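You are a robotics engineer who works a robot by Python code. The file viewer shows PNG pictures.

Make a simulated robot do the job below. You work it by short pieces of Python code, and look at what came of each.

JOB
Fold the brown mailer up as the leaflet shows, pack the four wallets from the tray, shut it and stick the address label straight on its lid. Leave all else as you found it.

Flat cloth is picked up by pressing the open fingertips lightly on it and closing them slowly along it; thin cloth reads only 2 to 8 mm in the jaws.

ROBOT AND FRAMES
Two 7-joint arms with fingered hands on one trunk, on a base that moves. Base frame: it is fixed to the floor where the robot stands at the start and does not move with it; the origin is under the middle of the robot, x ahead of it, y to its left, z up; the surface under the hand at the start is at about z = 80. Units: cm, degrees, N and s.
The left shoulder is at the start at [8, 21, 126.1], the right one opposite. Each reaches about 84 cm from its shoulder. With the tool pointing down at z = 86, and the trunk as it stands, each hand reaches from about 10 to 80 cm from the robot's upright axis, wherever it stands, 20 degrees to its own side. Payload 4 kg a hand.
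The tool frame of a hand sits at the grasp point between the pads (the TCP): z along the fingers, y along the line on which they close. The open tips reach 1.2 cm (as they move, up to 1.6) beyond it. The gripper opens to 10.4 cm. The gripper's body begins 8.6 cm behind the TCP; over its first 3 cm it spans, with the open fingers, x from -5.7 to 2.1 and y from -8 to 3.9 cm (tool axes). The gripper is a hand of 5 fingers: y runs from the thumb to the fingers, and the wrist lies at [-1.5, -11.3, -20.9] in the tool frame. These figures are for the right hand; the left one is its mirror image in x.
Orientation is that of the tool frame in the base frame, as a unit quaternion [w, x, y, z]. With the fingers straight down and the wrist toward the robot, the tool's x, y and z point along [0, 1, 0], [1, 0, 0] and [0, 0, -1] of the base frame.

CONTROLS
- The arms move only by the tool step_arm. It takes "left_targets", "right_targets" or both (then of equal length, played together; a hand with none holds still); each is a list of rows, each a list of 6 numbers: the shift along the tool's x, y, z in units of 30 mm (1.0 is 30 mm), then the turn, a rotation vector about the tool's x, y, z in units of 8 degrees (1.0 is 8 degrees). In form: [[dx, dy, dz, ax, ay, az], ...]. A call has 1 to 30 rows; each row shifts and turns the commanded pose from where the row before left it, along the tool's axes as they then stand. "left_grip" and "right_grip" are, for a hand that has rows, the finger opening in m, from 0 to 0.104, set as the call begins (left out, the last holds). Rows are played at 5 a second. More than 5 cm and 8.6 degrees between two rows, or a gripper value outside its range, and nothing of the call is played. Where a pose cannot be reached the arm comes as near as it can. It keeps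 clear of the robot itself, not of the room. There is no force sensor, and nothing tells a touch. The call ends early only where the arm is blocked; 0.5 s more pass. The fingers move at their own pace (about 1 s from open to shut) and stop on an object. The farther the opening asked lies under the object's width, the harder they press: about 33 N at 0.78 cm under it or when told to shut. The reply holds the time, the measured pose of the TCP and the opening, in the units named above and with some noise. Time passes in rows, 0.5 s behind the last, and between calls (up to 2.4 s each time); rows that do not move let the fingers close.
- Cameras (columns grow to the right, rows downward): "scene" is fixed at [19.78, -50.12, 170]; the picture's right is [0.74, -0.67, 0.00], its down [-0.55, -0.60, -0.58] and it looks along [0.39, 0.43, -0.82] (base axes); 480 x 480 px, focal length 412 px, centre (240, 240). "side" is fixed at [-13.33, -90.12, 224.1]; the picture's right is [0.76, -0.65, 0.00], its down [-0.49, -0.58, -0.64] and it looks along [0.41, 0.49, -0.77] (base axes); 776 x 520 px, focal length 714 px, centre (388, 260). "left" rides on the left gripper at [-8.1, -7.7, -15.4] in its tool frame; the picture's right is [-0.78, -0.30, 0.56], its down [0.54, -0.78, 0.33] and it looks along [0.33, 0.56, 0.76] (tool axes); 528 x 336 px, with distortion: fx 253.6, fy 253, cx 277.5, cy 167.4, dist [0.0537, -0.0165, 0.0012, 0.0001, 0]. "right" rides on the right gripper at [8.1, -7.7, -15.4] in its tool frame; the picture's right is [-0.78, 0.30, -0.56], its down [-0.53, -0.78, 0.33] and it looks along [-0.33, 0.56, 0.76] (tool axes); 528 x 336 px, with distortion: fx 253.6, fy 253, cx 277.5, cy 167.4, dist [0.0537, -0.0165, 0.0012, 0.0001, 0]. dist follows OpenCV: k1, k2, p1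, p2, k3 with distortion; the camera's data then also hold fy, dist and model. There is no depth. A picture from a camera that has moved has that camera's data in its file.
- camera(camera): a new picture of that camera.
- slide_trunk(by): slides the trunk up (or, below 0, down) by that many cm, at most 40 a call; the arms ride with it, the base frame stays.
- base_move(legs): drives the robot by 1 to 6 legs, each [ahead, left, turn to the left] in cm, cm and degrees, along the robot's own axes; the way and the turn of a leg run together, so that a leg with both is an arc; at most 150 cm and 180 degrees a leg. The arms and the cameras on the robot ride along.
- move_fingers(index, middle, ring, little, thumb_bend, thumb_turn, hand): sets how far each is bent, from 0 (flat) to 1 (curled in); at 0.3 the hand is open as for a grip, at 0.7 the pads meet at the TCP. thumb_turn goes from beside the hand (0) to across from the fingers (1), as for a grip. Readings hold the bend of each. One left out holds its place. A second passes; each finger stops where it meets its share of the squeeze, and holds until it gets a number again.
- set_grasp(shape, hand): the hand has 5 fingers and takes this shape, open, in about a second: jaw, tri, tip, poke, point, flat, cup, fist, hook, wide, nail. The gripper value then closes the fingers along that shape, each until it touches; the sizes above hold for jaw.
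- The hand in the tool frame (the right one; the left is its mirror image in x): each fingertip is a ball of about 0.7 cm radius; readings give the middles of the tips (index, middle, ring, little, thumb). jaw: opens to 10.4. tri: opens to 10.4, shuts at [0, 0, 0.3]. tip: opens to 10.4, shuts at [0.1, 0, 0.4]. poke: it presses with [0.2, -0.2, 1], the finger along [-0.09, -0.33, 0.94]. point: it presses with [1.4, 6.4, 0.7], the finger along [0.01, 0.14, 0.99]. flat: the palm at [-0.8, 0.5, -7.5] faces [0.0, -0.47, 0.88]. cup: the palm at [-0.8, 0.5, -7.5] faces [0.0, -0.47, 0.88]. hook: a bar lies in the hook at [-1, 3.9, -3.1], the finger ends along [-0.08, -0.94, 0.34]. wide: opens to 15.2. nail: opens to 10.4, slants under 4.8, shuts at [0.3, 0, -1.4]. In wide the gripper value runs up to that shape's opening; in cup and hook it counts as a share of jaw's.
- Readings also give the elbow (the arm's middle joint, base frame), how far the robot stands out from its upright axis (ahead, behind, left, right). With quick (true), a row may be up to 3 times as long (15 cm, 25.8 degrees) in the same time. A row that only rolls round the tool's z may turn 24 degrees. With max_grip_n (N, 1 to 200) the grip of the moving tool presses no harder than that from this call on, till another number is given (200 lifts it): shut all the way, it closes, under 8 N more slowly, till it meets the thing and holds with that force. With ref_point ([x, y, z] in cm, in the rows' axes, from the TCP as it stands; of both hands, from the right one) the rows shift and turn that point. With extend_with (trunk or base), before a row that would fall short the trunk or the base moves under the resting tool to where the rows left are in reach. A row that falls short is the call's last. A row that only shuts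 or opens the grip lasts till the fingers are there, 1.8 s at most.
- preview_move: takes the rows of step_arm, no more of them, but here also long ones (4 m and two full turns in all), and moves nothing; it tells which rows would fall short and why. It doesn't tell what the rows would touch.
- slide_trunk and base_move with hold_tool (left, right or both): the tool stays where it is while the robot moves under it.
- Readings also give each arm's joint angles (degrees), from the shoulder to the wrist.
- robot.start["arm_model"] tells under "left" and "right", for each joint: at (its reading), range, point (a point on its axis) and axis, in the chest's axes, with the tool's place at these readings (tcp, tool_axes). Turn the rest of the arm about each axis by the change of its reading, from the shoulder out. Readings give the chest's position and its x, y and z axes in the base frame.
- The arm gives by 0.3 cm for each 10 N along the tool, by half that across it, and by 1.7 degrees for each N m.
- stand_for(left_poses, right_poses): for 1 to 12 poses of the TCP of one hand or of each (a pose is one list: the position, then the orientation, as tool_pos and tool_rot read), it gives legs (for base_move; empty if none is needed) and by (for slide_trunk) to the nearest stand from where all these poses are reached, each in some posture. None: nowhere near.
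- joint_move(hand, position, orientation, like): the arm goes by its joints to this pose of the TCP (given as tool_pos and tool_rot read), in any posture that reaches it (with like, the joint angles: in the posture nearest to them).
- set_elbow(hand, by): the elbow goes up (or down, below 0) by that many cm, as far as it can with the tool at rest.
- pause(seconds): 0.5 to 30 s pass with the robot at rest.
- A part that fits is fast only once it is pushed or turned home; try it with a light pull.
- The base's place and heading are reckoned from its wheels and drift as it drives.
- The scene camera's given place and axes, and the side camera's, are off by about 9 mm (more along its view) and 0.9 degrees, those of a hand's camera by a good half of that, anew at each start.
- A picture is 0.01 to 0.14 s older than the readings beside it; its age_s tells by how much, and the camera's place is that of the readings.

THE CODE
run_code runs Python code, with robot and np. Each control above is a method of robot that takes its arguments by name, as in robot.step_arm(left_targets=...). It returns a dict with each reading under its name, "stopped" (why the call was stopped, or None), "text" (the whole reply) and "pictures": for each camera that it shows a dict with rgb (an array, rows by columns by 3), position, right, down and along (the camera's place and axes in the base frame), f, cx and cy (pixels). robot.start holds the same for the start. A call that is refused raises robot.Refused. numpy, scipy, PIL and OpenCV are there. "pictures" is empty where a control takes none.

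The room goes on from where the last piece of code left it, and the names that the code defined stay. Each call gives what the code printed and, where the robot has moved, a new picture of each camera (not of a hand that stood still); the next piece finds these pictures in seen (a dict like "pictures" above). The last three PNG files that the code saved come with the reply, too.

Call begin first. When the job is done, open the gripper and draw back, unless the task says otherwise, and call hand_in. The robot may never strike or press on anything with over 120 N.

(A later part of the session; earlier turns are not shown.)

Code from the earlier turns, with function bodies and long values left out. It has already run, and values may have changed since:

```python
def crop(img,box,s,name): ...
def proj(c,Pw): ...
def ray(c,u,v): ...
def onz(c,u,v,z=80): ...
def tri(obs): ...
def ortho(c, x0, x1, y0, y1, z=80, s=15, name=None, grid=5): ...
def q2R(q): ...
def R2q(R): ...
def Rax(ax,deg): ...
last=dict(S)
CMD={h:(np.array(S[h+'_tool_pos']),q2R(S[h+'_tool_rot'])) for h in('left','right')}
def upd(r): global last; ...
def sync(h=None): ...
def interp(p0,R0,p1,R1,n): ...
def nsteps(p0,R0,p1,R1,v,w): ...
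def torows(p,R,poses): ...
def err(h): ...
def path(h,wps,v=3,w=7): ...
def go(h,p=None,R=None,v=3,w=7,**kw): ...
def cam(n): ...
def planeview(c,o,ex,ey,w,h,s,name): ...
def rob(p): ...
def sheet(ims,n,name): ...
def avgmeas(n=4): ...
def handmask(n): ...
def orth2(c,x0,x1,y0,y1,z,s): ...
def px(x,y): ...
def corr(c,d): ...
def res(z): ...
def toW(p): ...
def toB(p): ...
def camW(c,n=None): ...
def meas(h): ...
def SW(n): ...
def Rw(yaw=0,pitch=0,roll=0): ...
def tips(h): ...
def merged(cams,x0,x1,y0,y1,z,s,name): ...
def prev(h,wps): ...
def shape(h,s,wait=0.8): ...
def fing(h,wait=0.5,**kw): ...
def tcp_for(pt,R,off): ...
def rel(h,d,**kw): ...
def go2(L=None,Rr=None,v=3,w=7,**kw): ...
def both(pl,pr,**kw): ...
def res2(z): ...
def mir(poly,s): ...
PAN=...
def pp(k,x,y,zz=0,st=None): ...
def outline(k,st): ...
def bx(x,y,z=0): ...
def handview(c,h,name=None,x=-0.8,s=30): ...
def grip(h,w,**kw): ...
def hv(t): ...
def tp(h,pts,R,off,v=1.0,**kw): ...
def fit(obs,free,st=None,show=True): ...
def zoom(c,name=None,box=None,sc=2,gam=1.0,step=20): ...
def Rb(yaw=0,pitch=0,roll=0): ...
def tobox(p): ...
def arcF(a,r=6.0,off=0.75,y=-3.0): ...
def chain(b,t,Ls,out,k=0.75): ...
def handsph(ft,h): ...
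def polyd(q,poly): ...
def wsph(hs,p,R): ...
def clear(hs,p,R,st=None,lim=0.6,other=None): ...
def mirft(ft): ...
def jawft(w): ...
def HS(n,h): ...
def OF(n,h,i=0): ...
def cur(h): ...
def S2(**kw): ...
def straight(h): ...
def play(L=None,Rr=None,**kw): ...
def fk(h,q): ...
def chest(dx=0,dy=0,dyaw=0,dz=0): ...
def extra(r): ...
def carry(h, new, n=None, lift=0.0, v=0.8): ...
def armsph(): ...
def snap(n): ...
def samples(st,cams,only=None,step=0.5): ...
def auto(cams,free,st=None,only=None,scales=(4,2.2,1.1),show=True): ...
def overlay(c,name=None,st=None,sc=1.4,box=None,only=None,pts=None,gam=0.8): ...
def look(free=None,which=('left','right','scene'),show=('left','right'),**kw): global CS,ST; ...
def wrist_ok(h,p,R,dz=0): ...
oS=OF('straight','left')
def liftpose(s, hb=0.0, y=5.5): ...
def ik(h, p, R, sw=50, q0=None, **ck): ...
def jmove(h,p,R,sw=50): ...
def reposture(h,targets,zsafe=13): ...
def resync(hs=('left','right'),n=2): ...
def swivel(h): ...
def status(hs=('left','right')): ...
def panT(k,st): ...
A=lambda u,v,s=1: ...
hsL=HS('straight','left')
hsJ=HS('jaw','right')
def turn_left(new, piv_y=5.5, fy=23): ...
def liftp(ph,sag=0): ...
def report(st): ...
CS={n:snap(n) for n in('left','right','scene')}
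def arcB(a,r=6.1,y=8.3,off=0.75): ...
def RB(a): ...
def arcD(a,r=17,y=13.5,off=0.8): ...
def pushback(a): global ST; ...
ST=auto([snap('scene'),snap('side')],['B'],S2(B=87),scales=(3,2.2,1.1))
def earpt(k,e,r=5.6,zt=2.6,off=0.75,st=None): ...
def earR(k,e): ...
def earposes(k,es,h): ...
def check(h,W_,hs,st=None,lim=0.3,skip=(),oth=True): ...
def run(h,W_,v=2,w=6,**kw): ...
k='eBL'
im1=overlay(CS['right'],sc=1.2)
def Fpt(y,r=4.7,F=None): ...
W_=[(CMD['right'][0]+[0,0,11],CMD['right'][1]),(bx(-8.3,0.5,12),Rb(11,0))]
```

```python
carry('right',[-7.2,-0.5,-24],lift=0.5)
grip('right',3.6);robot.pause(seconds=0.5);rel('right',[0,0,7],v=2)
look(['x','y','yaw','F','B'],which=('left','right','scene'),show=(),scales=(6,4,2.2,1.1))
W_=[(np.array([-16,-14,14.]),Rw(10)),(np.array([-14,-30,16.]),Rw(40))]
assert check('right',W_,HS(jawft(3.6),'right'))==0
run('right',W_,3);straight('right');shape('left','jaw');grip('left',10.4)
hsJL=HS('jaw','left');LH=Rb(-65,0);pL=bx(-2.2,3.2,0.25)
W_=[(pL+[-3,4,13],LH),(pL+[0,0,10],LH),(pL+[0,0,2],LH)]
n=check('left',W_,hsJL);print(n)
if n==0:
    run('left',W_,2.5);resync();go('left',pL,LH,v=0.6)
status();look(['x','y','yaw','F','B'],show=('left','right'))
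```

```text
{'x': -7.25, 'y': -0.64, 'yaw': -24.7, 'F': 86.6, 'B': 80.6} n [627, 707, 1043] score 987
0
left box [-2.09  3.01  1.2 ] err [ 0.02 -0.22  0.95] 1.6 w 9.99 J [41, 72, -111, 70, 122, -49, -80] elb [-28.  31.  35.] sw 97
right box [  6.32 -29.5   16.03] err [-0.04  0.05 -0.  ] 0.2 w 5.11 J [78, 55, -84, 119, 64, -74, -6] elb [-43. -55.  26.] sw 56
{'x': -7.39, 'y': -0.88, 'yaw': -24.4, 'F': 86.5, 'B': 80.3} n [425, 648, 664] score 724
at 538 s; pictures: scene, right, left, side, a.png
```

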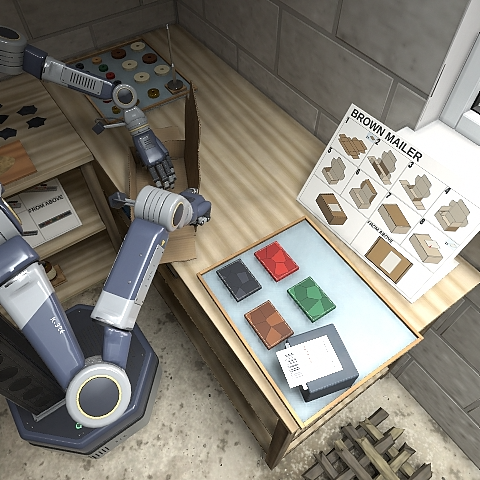

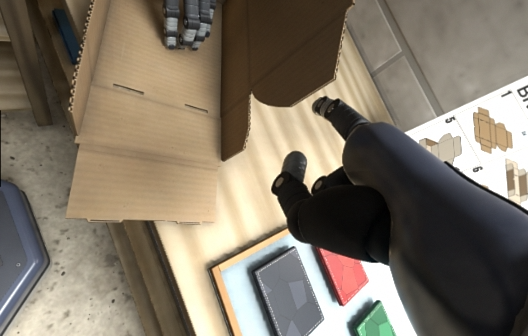

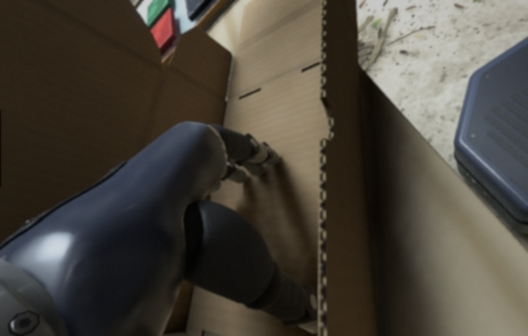

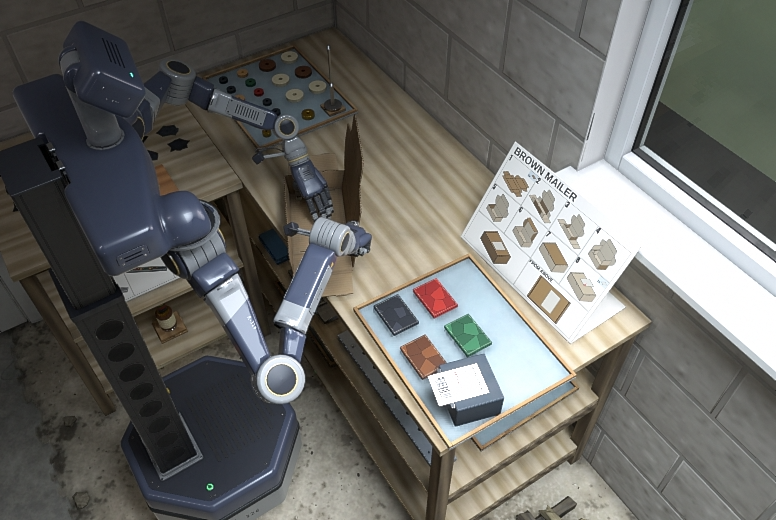

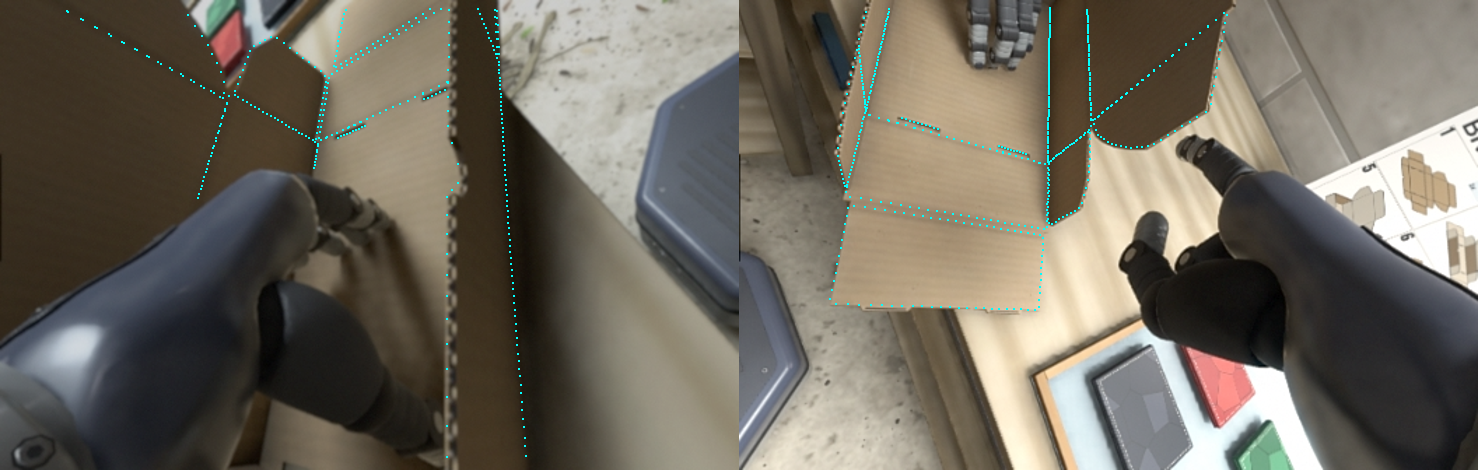

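```python
import inspect
TRAYR=[-32.4,-14.7]
def clear(hs,p,R,st=None,lim=0.6,other=None):
    st=st or ST;c,r=wsph(hs,p,R);out=[]
    for k in PAN:
        Rk,t=panT(k,st);d=polyd((c-t)@Rk,PAN[k][3])-r-0.09;i=d.argmin()
        if d[i]<lim: out.append('%s:%s %.1f'%(k,hs[1][i],d[i]))
    def boxd(x0,y0,y1,top,x1=45):
        q=np.stack([np.maximum(np.maximum(x0-c[:,0],c[:,0]-x1),0),np.maximum(np.maximum(y0-c[:,1],c[:,1]-y1),0),np.maximum(c[:,2]-top,0)],1);return np.linalg.norm(q,axis=1)-r
    for nm,d,l in(('table',boxd(-18.3,-75,200,0),lim),('SIDETABLE',boxd(-90,21.5,200,0,-18),1.0),('TRAY',boxd(TRAYR[1],-77,TRAYR[0],2.3,21),0.5),('LTRAY',boxd(-9,33.3,90,2.3,27),0.8)):
        i=d.argmin()
        if d[i]<l:out.append('%s:%s %.1f'%(nm,hs[1][i],d[i]))
    lf=np.where(c[:,1]<-27+r,((22.3+(-27-np.minimum(c[:,1],-27))*0.05+0.57*c[:,2]-c[:,0])*0.87-r),9);i=lf.argmin()
    if lf[i]<2: out.append('LEAFLET:%s %.1f'%(hs[1][i],lf[i]))
    d=np.hypot(c[:,0]-21,c[:,1]-41)-r;i=d.argmin()
    if d[i]<4: out.append('SPINDLE:%s %.1f'%(hs[1][i],d[i]))
    if other is not None:
        c2,r2=wsph(*other);D=np.linalg.norm(c[:,None]-c2[None],axis=2)-r[:,None]-r2[None];i,j=np.unravel_index(D.argmin(),D.shape)
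        if D[i,j]<2: out.append('OTHER:%s-%s %.1f'%(hs[1][i],other[0][1][j],D[i,j]))
    return out
ST=auto([CS['right']],['x','y','yaw'],scales=(2,1.1))
hsR=HS('straight','right');oRs=OF('straight','right')
def earpt(k,e,r=5.6,zt=3.0,off=0.75,st=None):
    s_=dict(st or ST);s_[k]=e;sy=1 if k[-1]=='L' else -1;sx=-1 if k[1]=='F' else 1
    if k[1]=='B':s_['B']=np.interp(e,[-10,20,90,125],[st_B0,89,87,81])
    return pp(k,sx*(7.65+zt),sy*(11.45+r),-off,s_)
st_B0=ST['B'];k='eBR';P0=earposes(k,[-16],'right')[0]
W_=[(tcp_for(bx(11,-22.5,12),Rb(95),oRs),Rb(95)),(tcp_for(bx(11,-21.5,6.5),Rb(100),oRs),Rb(100)),(tcp_for(bx(10.8,-18,3.6),P0[1],oRs),P0[1]),P0]
n=check('right',W_,hsR);t=prev('right',W_+earposes(k,[0,40,90,126],'right'));print(n,t)
assert n==0 and 'every' in t
run('right',W_);play(Rr=earposes(k,list(range(-10,121,5))+[124],'right'));status()
ST[k]=128;ST['B']=80;look(['B',k],which=('right','left'),scales=(6,4,2.2,1.1),show=());im1=overlay(CS['right'],sc=1.2)
play(Rr=earposes(k,range(115,55,-10),'right'));rel('right',Rax('z',ST['yaw'])@[-1.5,-4,2])
ST[k]=90;look(['B',k],which=('right','left'),scales=(6,4,2.2,1.1),show=())
sheet([im1,overlay(CS['right'],sc=1.2)],2,'a.png')
```

```text
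{'x': -7.5, 'y': -0.96, 'yaw': -24.2} n [649] score 340
0 every row is in reach
left box [-1.81  3.42  1.26] err [ 0.16 -0.29  1.01] 1.9 w 9.56 J [41, 72, -111, 70, 122, -49, -81] elb [-28.  31.  34.] sw 97
right box [  1.17 -18.05   1.57] err [-0.48  0.84  0.24] 1.6 w 4.75 J [68, 33, -99, 102, 43, -59, -18] elb [-42. -47.  18.] sw 42
{'B': 80.6, 'eBR': 127.7} n [389, 396] score 326
{'B': 72.2, 'eBR': 89.2} n [474, 417] score 307
at 552 s; pictures: scene, right, left, side, a.png
```

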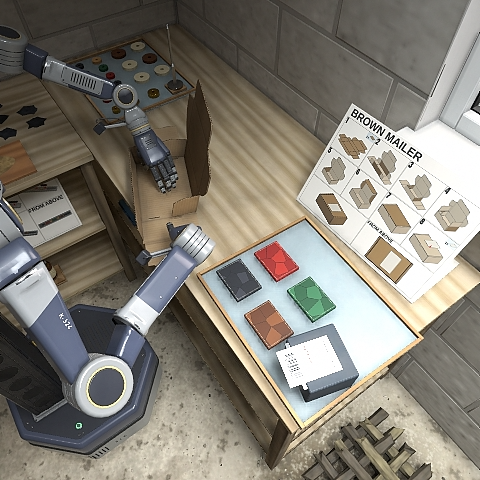

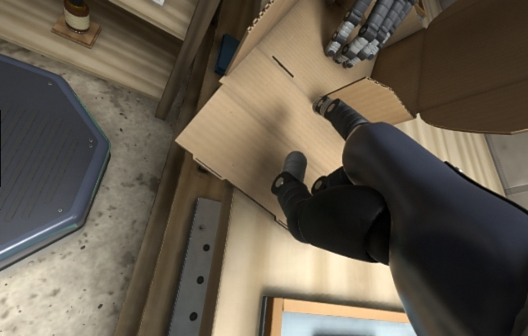

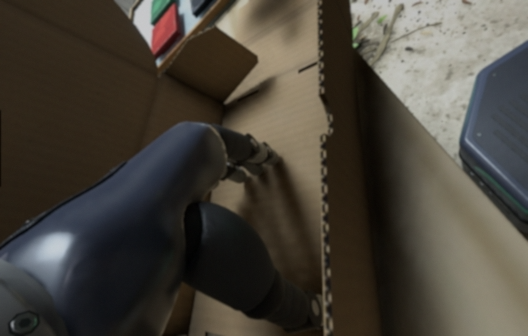

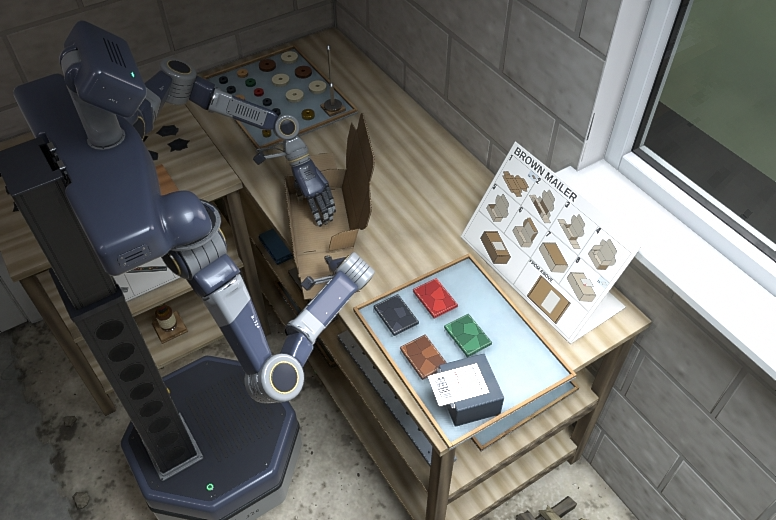

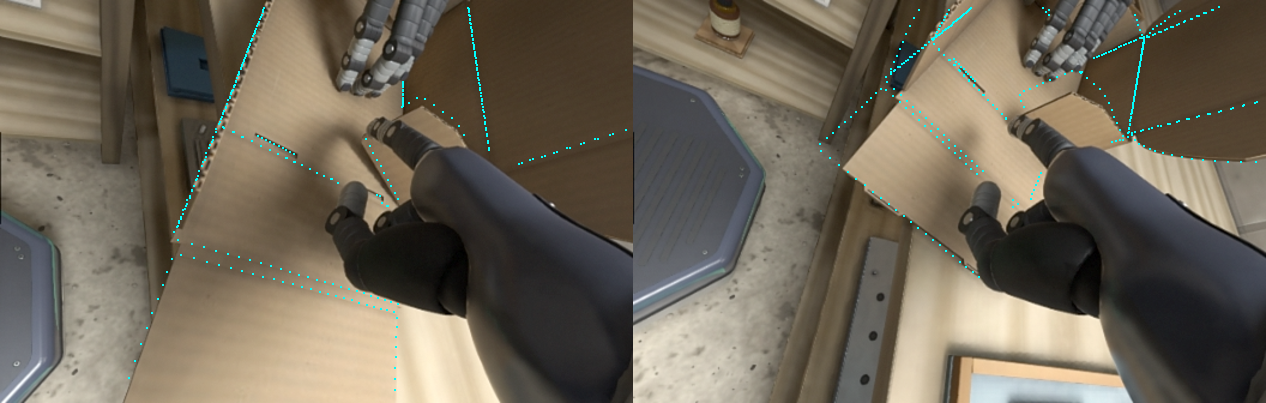

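```python
status()
rel('right',[-2,-4,7],v=2);status(['right'])
ST['B']=78
CS={n:snap(n) for n in('left','right','scene')}
r=[auto(list(CS.values()),['x','y','yaw','B'],S2(yaw=ST['yaw']+d),scales=(6,4,2.2,1.1)) for d in(0,5)]
ST=auto(list(CS.values()),['x','y','yaw','B','F','eBR'],r[1],scales=(4,2.2,1.1))
sheet([overlay(CS['left']),overlay(CS['right'])],2,'a.png')
```

```text
left box [-1.58  3.39  1.22] err [ 0.36 -0.4   0.97] 2.0 w 9.34 J [41, 72, -112, 71, 122, -48, -80] elb [-28.  32.  34.] sw 97
right box [  3.94 -27.82   2.72] err [-0.09  0.12 -0.06] 0.4 w 5.15 J [78, 47, -98, 98, 76, -65, -55] elb [-44. -54.  23.] sw 59
right box [  3.52 -32.48   9.69] err [-0.38  0.05 -0.09] 0.3 w 5.15 J [84, 54, -92, 107, 84, -75, -54] elb [-46. -56.  25.] sw 61
{'x': -6.85, 'y': -1.17, 'yaw': -21.9, 'B': 76.6} n [435, 770, 942] score 894
{'x': -7.74, 'y': -1.4, 'yaw': -19.4, 'B': 75.7} n [435, 725, 939] score 706
{'x': -6.82, 'y': -1.14, 'yaw': -21.8, 'B': 76.6, 'F': 86.5, 'eBR': 75.3} n [426, 768, 935] score 931
at 557 s; pictures: scene, right, side, a.png
```

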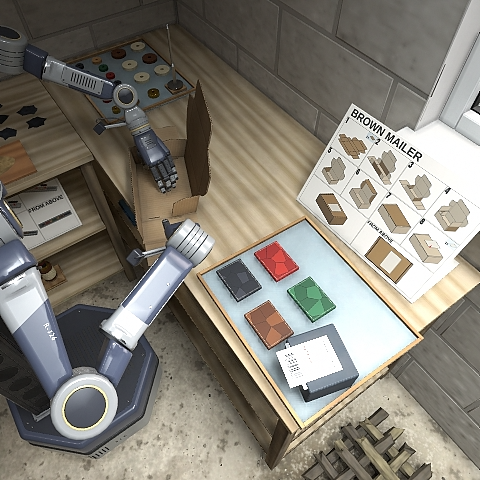

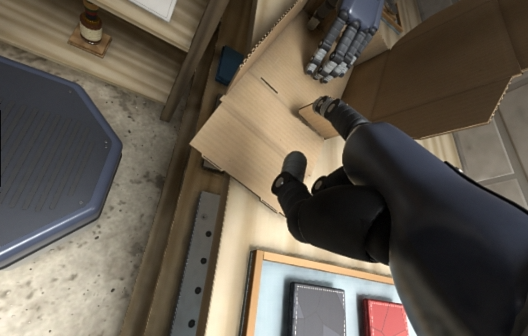

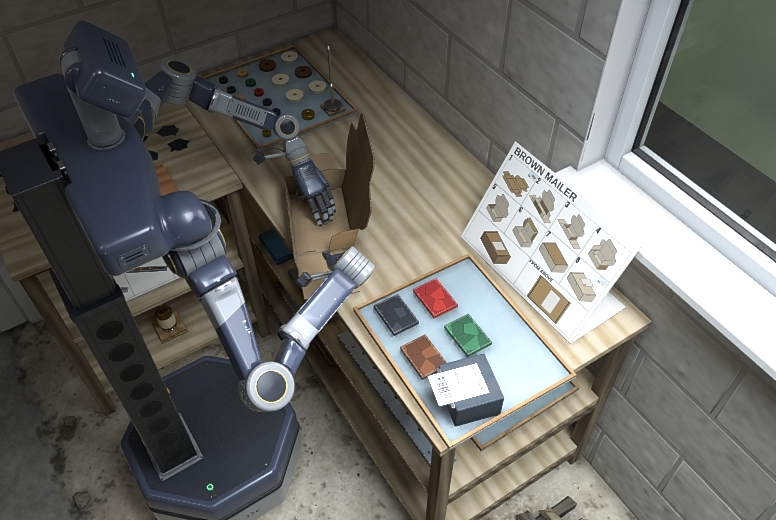

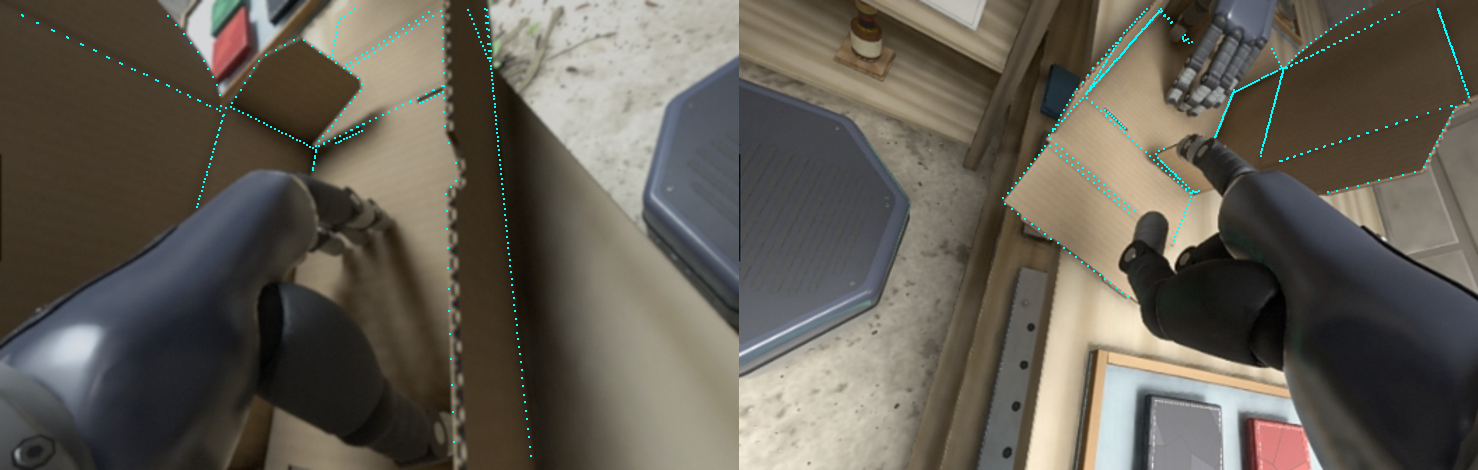

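```python
resync(['right'])
def earpt(k,e,r=5.6,zt=3.0,off=0.75,st=None):
    s_=dict(st or ST);s_[k]=e;sy=1 if k[-1]=='L' else -1;sx=-1 if k[1]=='F' else 1
    return pp(k,sx*(7.65+zt),sy*(11.45+r),-off,s_)
def earR(k,e):
    sy=1 if k[-1]=='L' else -1
    y=np.interp(e,[0,60,135],[-74,-78,-92]) if k[1]=='F' else np.interp(e,[0,60,135],[-106,-95,-75])
    return Rb(sy*y,0)
def earposes(k,es,h,**kw):
    o=OF('straight',h);return [(tcp_for(earpt(k,e,**kw),earR(k,e),o),earR(k,e)) for e in es]
k='eBR';P0=earposes(k,[60],'right',zt=2.2)[0]
W_=[(P0[0]+bx(0,-2,4)-bx(0,0,0),P0[1]),P0];assert check('right',W_,hsR)==0
run('right',W_,1.5,4);status(['right'])
for es in([65,70,75,80,85,90],[95,100,105,110],[114,118,122]):
    play(Rr=earposes(k,es,'right',zt=2.2));robot.pause(seconds=0.5);status(['right'])
ST[k]=122;look(['B',k],which=('right','left'),scales=(8,4,2.2,1.1))
```

```text
right box [  6.03 -24.07   0.83] err [0.31 0.27 0.06] 0.3 w 5.15 J [63, 48, -92, 86, 78, -62, -55] elb [-38. -52.  23.] sw 59
right box [  3.43 -21.7    1.04] err [0.1  0.19 0.01] 0.4 w 5.06 J [65, 44, -96, 93, 66, -58, -39] elb [-39. -51.  22.] sw 55
right box [  2.68 -19.73   1.02] err [0.19 0.2  0.01] 0.2 w 5.48 J [63, 41, -96, 95, 58, -56, -29] elb [-40. -50.  20.] sw 52
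right box [  2.57 -18.65   1.12] err [0.23 0.1  0.2 ] 0.6 w 4.55 J [62, 40, -96, 96, 53, -56, -23] elb [-40. -49.  20.] sw 50
{'B': 77.9, 'eBR': 129.4} n [373, 412] score 366
at 569 s; pictures: scene, right, side, a.png
```

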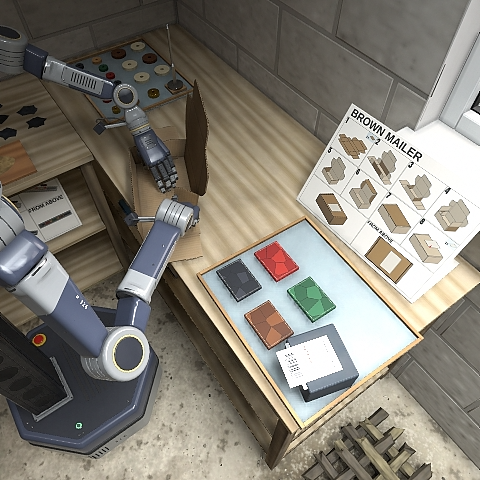

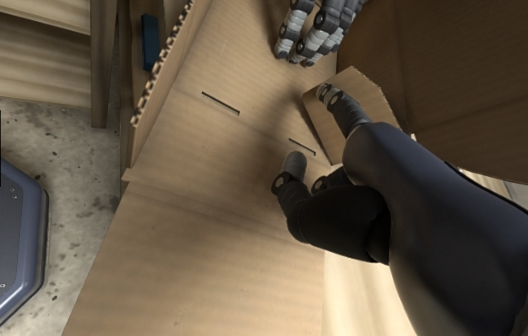

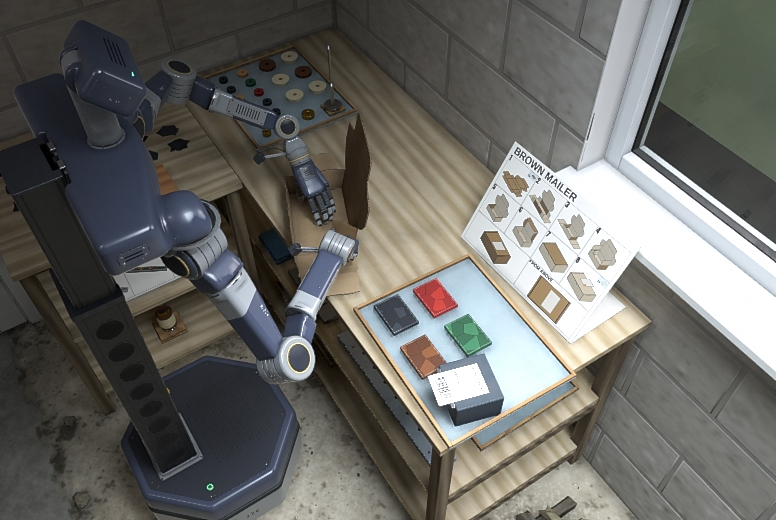

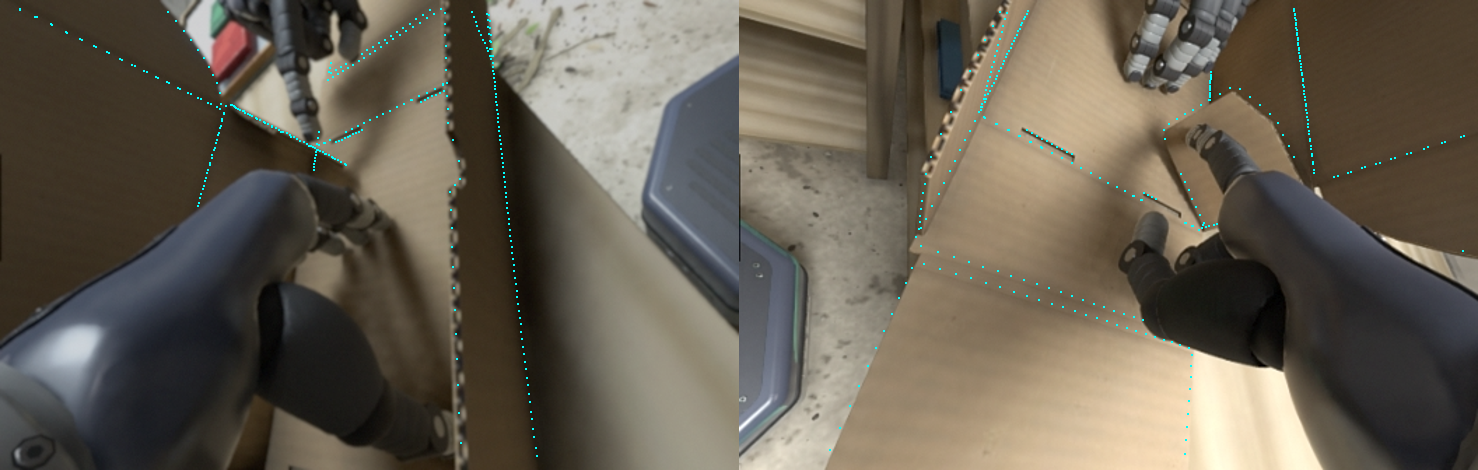

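```python
play(Rr=earposes(k,[125,126],'right',zt=2.2));play(Rr=earposes(k,range(118,58,-6),'right',zt=2.2))
go('right',tcp_for(bx(-2,-21,6),Rb(80),oRs),Rb(80),v=1.5,w=4)
ST[k]=90;look(['x','y','yaw','B',k],which=('right','left'),scales=(6,4,2.2,1.1),show=());im1=overlay(CS['right'],sc=1.2)
k='eFR';P0=earposes(k,[-18],'right',zt=2.6)[0]
W_=[(tcp_for(bx(-10.3,-21.5,6),P0[1],oRs),P0[1]),(tcp_for(bx(-10.3,-18,3),P0[1],oRs),P0[1]),P0]
n=check('right',W_,hsR);t=prev('right',W_+earposes(k,[0,40,90,126],'right'));print(n,t)
assert n==0 and 'every' in t
run('right',W_,1.5,4);resync(['right']);go('right',*P0);status(['right'])
for es in(range(-12,45,4),range(48,93,4),range(96,121,4)):
    play(Rr=earposes(k,es,'right',zt=2.6));status(['right'])
ST[k]=125;ST['F']=78;look(['F',k],which=('right','left'),scales=(8,4,2.2,1.1),show=())
sheet([im1,overlay(CS['right'],sc=1.2)],2,'a.png')
```

```text
{'x': -6.77, 'y': -1.4, 'yaw': -22.0, 'B': 78.4, 'eBR': 97.6} n [413, 432] score 430
0 every row is in reach
right box [-11.84 -26.13   0.09] err [-0.06  0.06  0.06] 0.1 w 5.12 J [92, 54, -142, 122, 26, -40, 7] elb [-49. -57.  26.] sw 68
right box [ -5.58 -25.62   0.48] err [-0.06  0.1   0.09] 0.3 w 4.62 J [77, 61, -129, 114, 45, -34, 1] elb [-42. -58.  29.] sw 82
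right box [ -2.04 -21.81   0.56] err [-0.04 -0.05  0.03] 0.2 w 5.02 J [61, 66, -122, 104, 62, -31, -8] elb [-35. -56.  31.] sw 88
right box [ -1.73 -19.     0.39] err [-0.19  0.06 -0.12] 0.4 w 5.59 J [54, 67, -120, 99, 70, -31, -15] elb [-31. -55.  32.] sw 89
{'F': 74.9, 'eFR': 123.6} n [396, 375] score 374
at 594 s; pictures: scene, right, side, a.png
```

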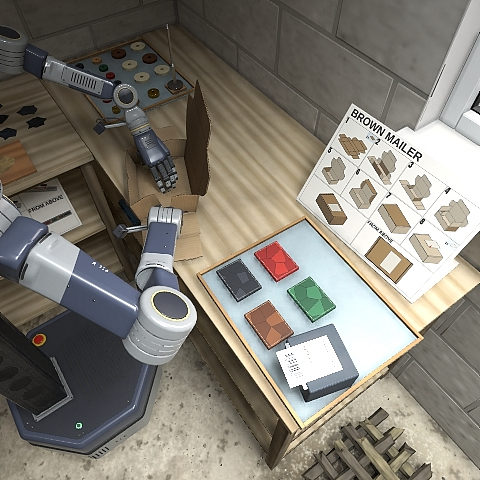

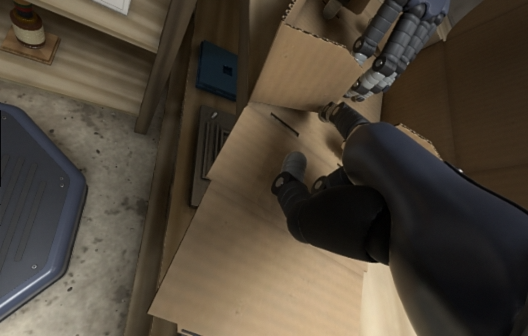

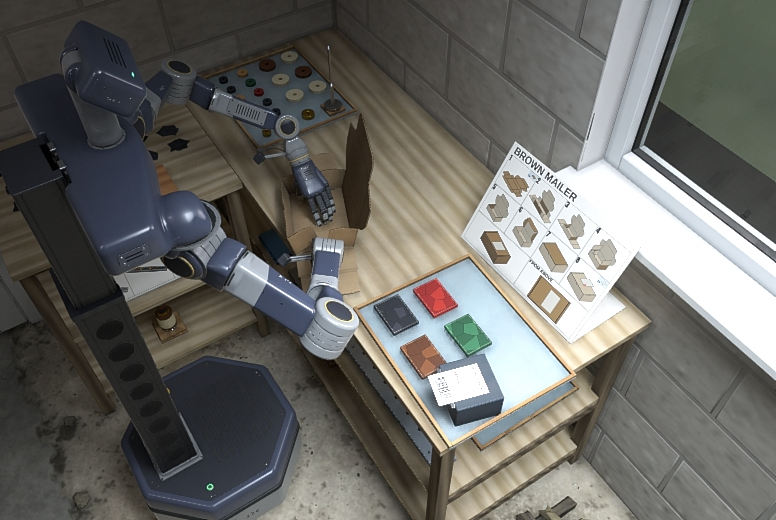

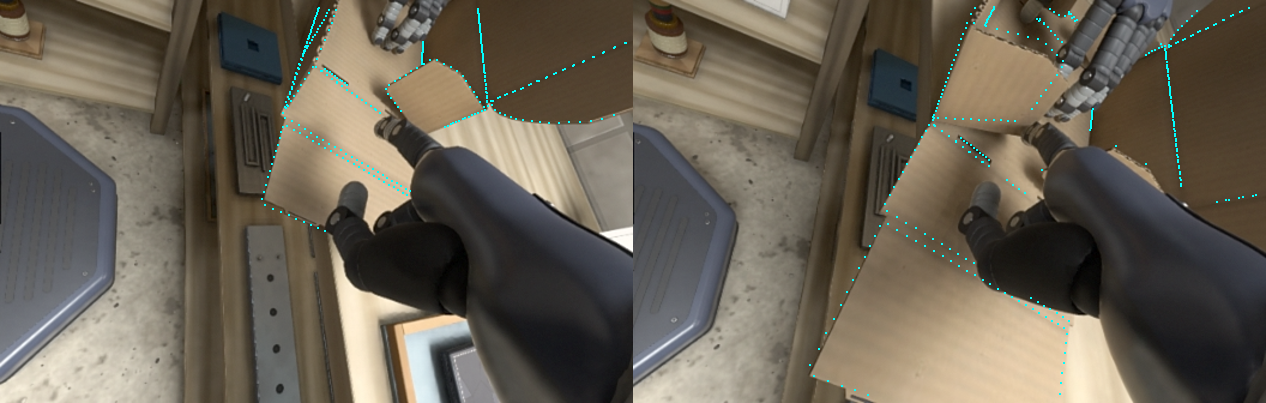

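```python
print(np.round(tobox(tips('right')[0]),2),np.round(tobox(earpt(k,120,zt=1.6,r=6)),2),np.round(tobox(earpt(k,128,zt=1.8,r=5.6)),2))
play(Rr=earposes(k,[121,124,127],'right',zt=1.7,r=5.8));status(['right'])
ST[k]=128;look(['F',k],which=('right','left'),scales=(6,4,2.2,1.1),show=());im1=overlay(CS['right'],sc=1.2)
play(Rr=earposes(k,range(120,58,-6),'right',zt=1.7,r=5.8))
go('right',tcp_for(bx(-1,-21,9),Rb(80),oRs),Rb(80),v=1.5,w=4)
ST[k]=90;ST['F']=77;look(['x','y','yaw','F','B',k,'eBR'],which=('right','left'),scales=(6,4,2.2,1.1),show=())
sheet([im1,overlay(CS['right'],sc=1.2)],2,'a.png')
```

```text
[-1.74 -9.12  3.24] [-2.69 -9.1   3.08] [-3.41 -8.59  3.09]
right box [ -2.03 -18.23   0.52] err [-0.12  0.04 -0.03] 0.3 w 4.62 J [52, 66, -119, 99, 69, -32, -14] elb [-31. -54.  32.] sw 89
{'F': 75.8, 'eFR': 127.8} n [408, 381] score 371
{'x': -6.86, 'y': -1.14, 'yaw': -21.5, 'F': 76.8, 'B': 77.3, 'eFR': 93.4, 'eBR': 96.1} n [439, 425] score 463
at 603 s; pictures: scene, right, side, a.png
```

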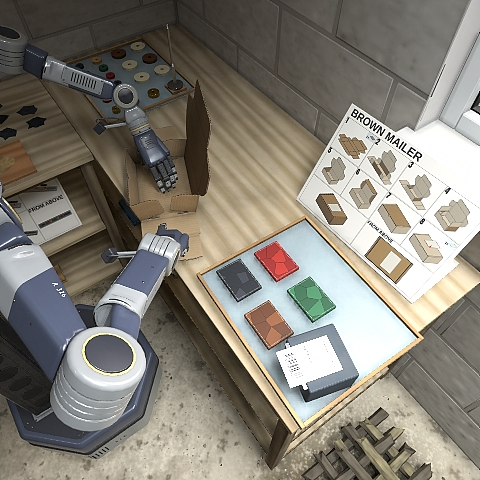

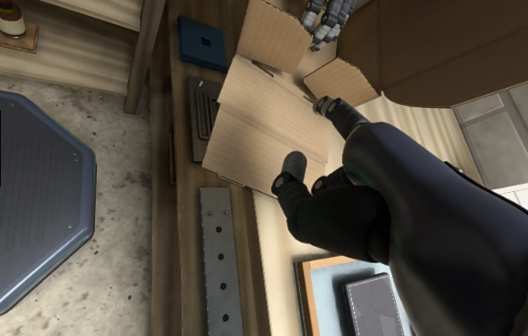

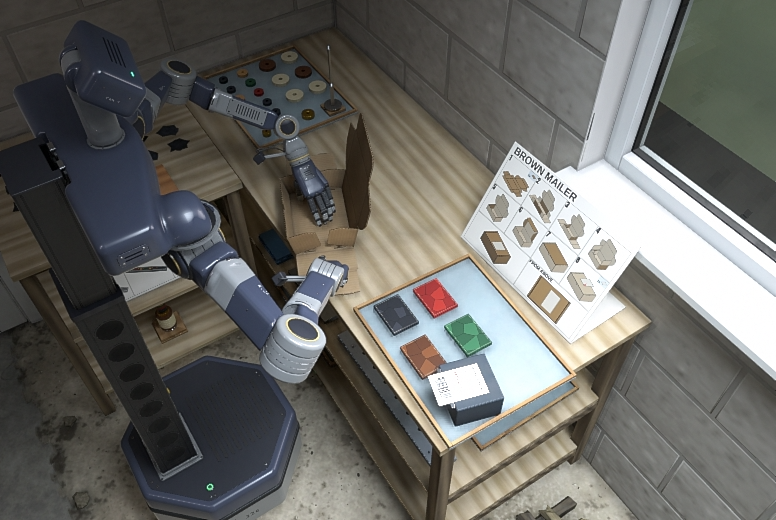

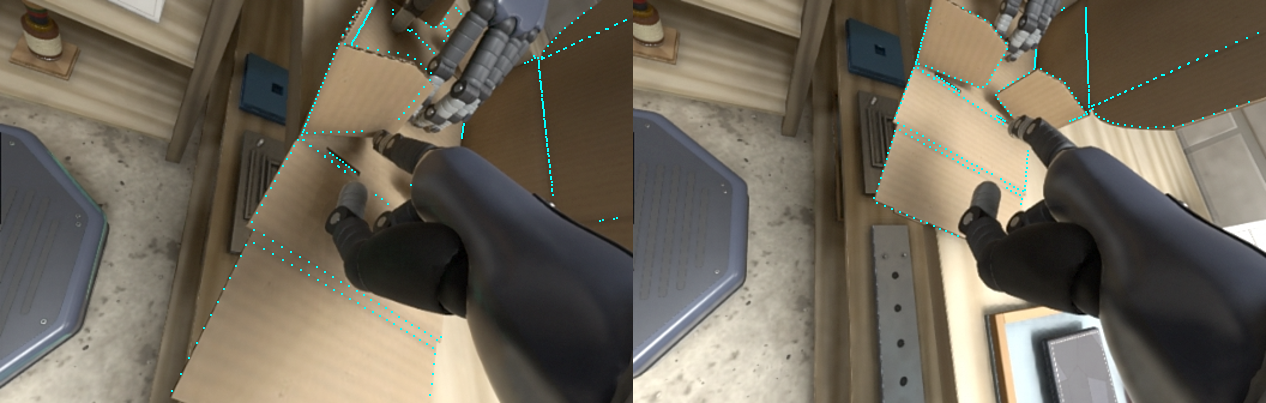

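```python
def sidept(n,a,r,x,off=0.75):
    sy=1 if n=='L' else -1;return pp('S'+n,x,sy*(11.7+r),-off,S2(**{'S'+n:a}))
RS=Rw(30,20)
pts=[bx(-10,-28.5,8),bx(-9.5,-28.5,-2.4),bx(-5.3,-24.5,-2.3)]
W_=[(tcp_for(q,RS,oRs),RS) for q in pts]
ARC=[(tcp_for(sidept('R',a,np.interp(a,[0,35,70],[12.8,12.6,11.5]),np.interp(a,[0,35,70],[-5.3,-5,-3.5])),RS,oRs),RS) for a in range(0,89,4)]
n=check('right',W_,hsR);t=prev('right',W_+ARC[::4]);print(n,t,ik('right',*W_[-1],70))
for a,(p,R) in list(zip(range(0,89,4),ARC))[::3]:print(a,clear(hsR,p,R,S2(SR=a),0.3,other=cur('left')))
```

```text
! [ -9.5 -31.7  -8. ] ['IR:ind2 0.1']
right hand would fall short: row 1, 2, 3 (row 1: joint 1, 3 at its end (1 is at the shoulder); short by 6.6 cm and 16.0 degrees; another posture of the arm reaches the last pose; with extend_with the robot looks for a place from which the rows are in reach)
101 right hand would fall short: row 1, 2, 3, 4, 5, 6, 7, 8, 9 (row 1: joint 1, 3 at its end (1 is at the shoulder); short by 6.6 cm and 16.0 degrees; another posture of the arm reaches the last pose; with extend_with the robot looks for a place from which the rows are in reach) (array([ -32.7,  -46.4,   16.2,   98.7,  111.1,  -13.2, -105.6]), 0.0, array([-67., -44.,  24.]))
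0 ['IR:ind2 -0.8']
12 ['IR:ind2 -0.9']
24 ['IR:ind2 -0.4']
36 ['IR:ind3 0.0']
48 ['IR:ind3 0.0']
60 ['IR:ind3 0.0']
72 ['IR:ind3 0.0']
84 ['IR:ind3 0.0']
at 605 s; pictures: scene, side
```

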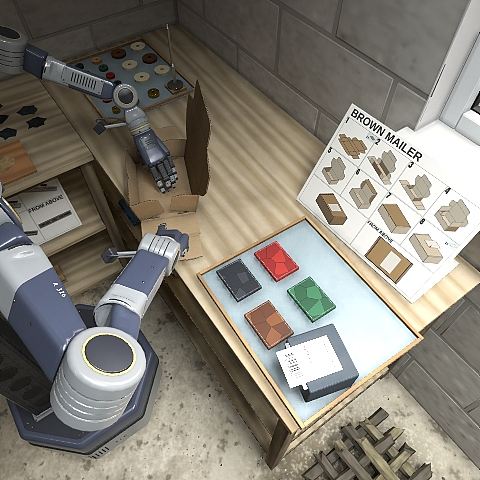

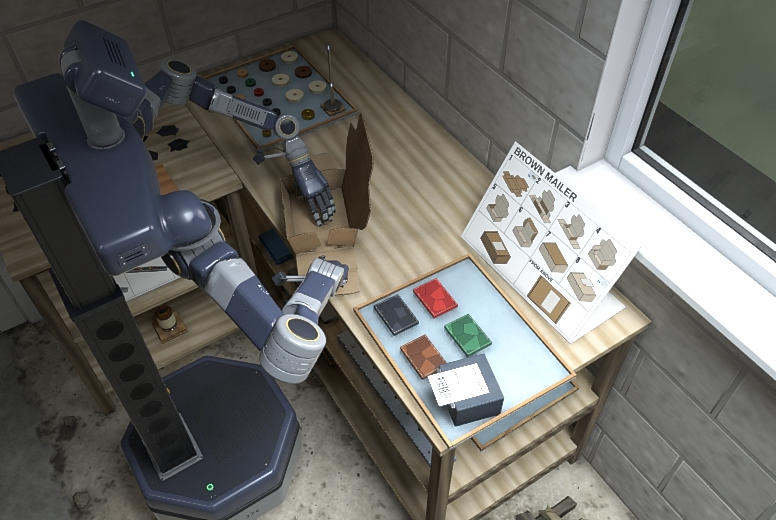

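```python
for yw,pt in((48,15),(55,15),(52,8)):
    RS=Rw(yw,pt)
    pts=[bx(-6,-30,8),bx(-6.3,-29.5,-2.6),bx(-5.8,-24.9,-2.6)]
    W_=[(tcp_for(q,RS,oRs),RS) for q in pts]
    ARC=[(tcp_for(sidept('R',a,np.interp(a,[0,35,70],[13.2,12.8,11.5]),np.interp(a,[0,35,70],[-5.8,-5,-3])),RS,oRs),RS) for a in range(0,89,4)]
    print(yw,pt,prev('right',W_+ARC[::4])[:200],ik('right',*W_[1],60,q0=last['right_joint angles']),[clear(hsR,p,R,ST,1.5) for p,R in W_[1:]])
```

```text
48 15 right hand would fall short: row 1, 2, 3, 4, 5 (row 1: joint 1, 3 at its end (1 is at the shoulder); short by 0.7 cm and 1.0 degrees; another posture of the arm reaches the last pose; with extend_with (array([ 105. ,   61.8, -145. ,   92.6,  134.2,  -23.5, -105.9]), 2.51, array([-55., -58.,  30.])) [[], ['IR:ind2 0.4']]
55 15 every row is in reach (array([ 105. ,   61.9, -145. ,   90.8,  139.1,  -27.1, -115.7]), 0.63, array([-55., -58.,  30.])) [[], ['IR:ind2 0.5']]
52 8 every row is in reach (array([ 105. ,   64.9, -145. ,   99.1,  112.6,  -19.8,  -85.8]), 0.75, array([-55., -58.,  32.])) [[], ['IR:ind2 0.1']]
at 608 s; pictures: scene, side
```

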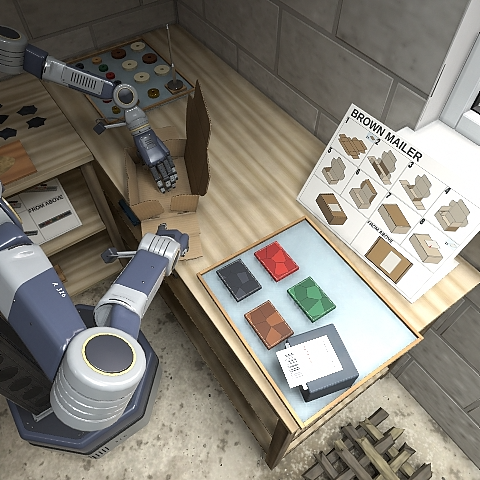

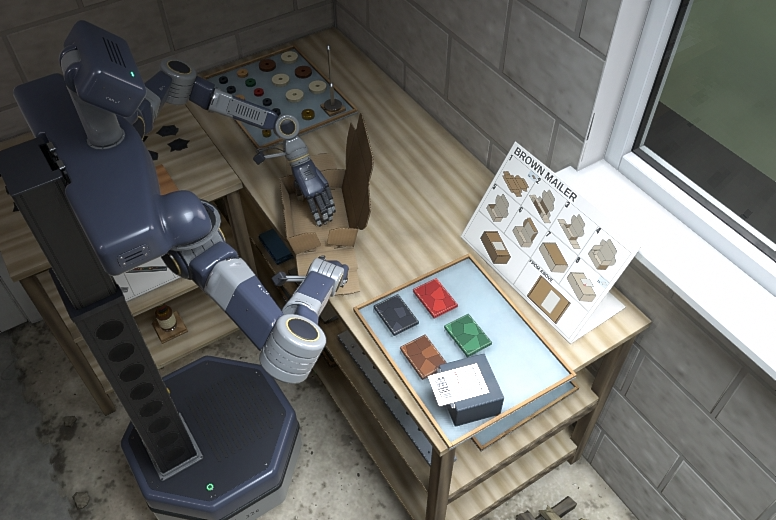

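```python
RS=Rw(58,15)
pts=[bx(-5.5,-29.8,8),bx(-6.0,-29.2,-2.8),bx(-5.9,-25.0,-2.8)]
W_=[(tcp_for(q,RS,oRs),RS) for q in pts]
print([clear(hsR,p,R,ST,1.5) for p,R in W_]);n=check('right',W_,hsR);assert n==0
run('right',W_[:2],1.5,4);status(['right']);resync(['right']);run('right',W_[1:],0.8,4);status(['right']);print(np.round(tobox(tips('right')[0]),2))
look(None,show=('right','scene'))
```

```text
[[], [], ['IR:ind2 0.7']]
right box [ -6.54 -38.03  -7.78] err [-0.15 -0.01 -0.06] 0.4 w 5.11 J [107, 60, -143, 90, 133, -31, -114] elb [-55. -57.  29.] sw 104
right box [ -6.35 -33.83  -7.61] err [-0.07 -0.04  0.11] 0.2 w 5.11 J [101, 58, -144, 92, 132, -23, -109] elb [-52. -57.  29.] sw 100
[ -5.77 -25.17  -2.64]
at 617 s; pictures: scene, right, side, a.png
```

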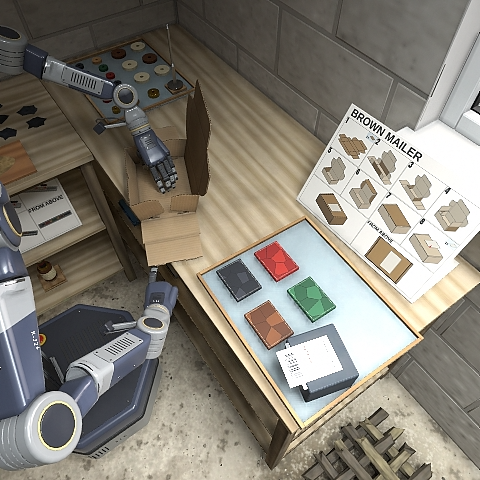

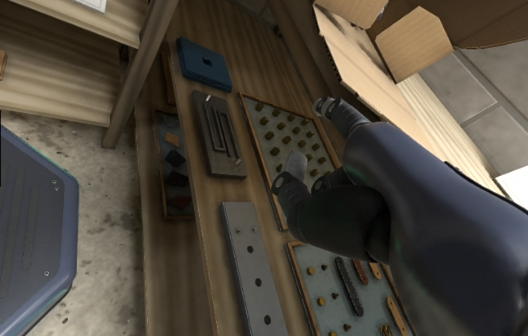

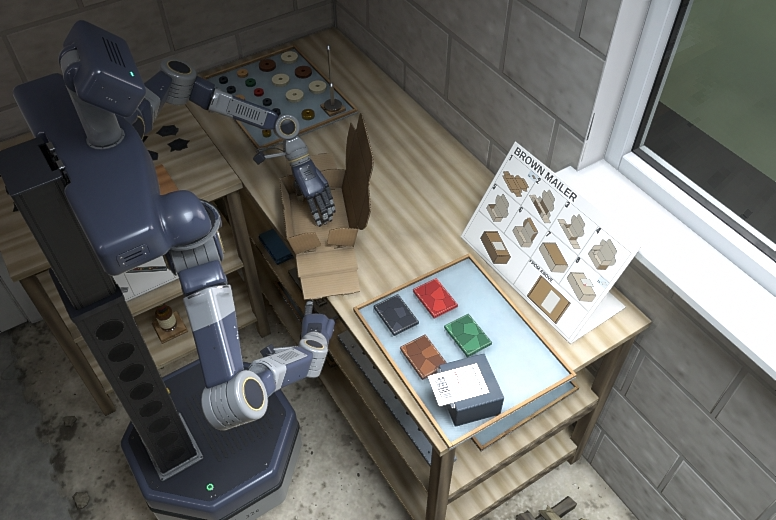

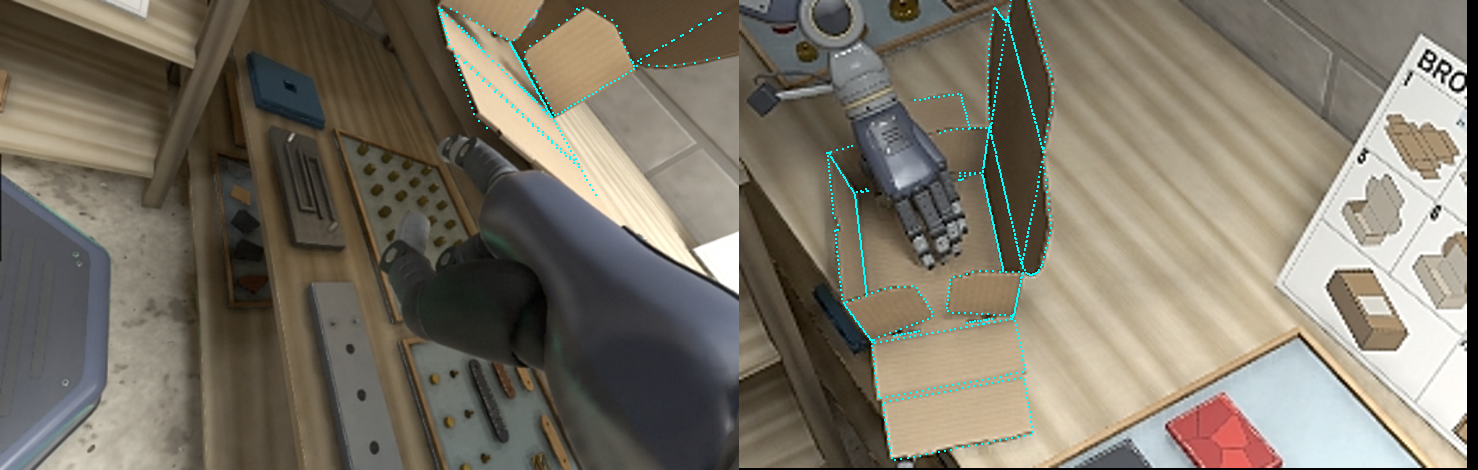

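```python
angs=list(range(0,87,3))
ARC=[(tcp_for(sidept('R',a,np.interp(a,[0,30,75],[13.3,13.0,11.3]),np.interp(a,[0,30,75],[-5.9,-5.7,-2.5])),RS,oRs),RS) for a in angs]
for a,(p,R) in zip(angs,ARC):
    c=[x for x in clear(hsR,p,R,S2(SR=a),0.8,other=cur('left')) if not x.startswith('IR')]
    if c:print(a,c)
t=prev('right',ARC[::2]);assert 'every' in t,t
run('right',ARC[:14],0.7);status();run('right',ARC[14:],0.7);status()
ST['SR']=85;look(['x','y','yaw','SR','rR'],which=('left','right','scene'),show=('right','scene'),scales=(6,4,2.2,1.1))
```

```text
left box [-2.05  3.4   1.28] err [ 0.39 -0.41  1.03] 1.7 w 9.1 J [41, 72, -111, 70, 122, -49, -80] elb [-28.  32.  34.] sw 97
right box [ -5.46 -30.86   2.69] err [-0.02 -0.08  0.13] 0.2 w 4.94 J [89, 76, -141, 112, 135, -10, -93] elb [-47. -61.  37.] sw 110
left box [-2.05  3.41  1.28] err [ 0.39 -0.4   1.03] 1.7 w 9.1 J [41, 72, -111, 71, 122, -48, -80] elb [-28.  32.  34.] sw 97
right box [ -2.98 -22.47   6.45] err [-0.1  -0.04  0.12] 0.4 w 5.72 J [62, 85, -137, 114, 143, 6, -77] elb [-34. -58.  42.] sw 115
{'x': -6.88, 'y': -1.25, 'yaw': -21.7, 'SR': 80.4, 'rR': 12.3} n [430, 595, 888] score 789
at 627 s; pictures: scene, right, side, a.png
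```

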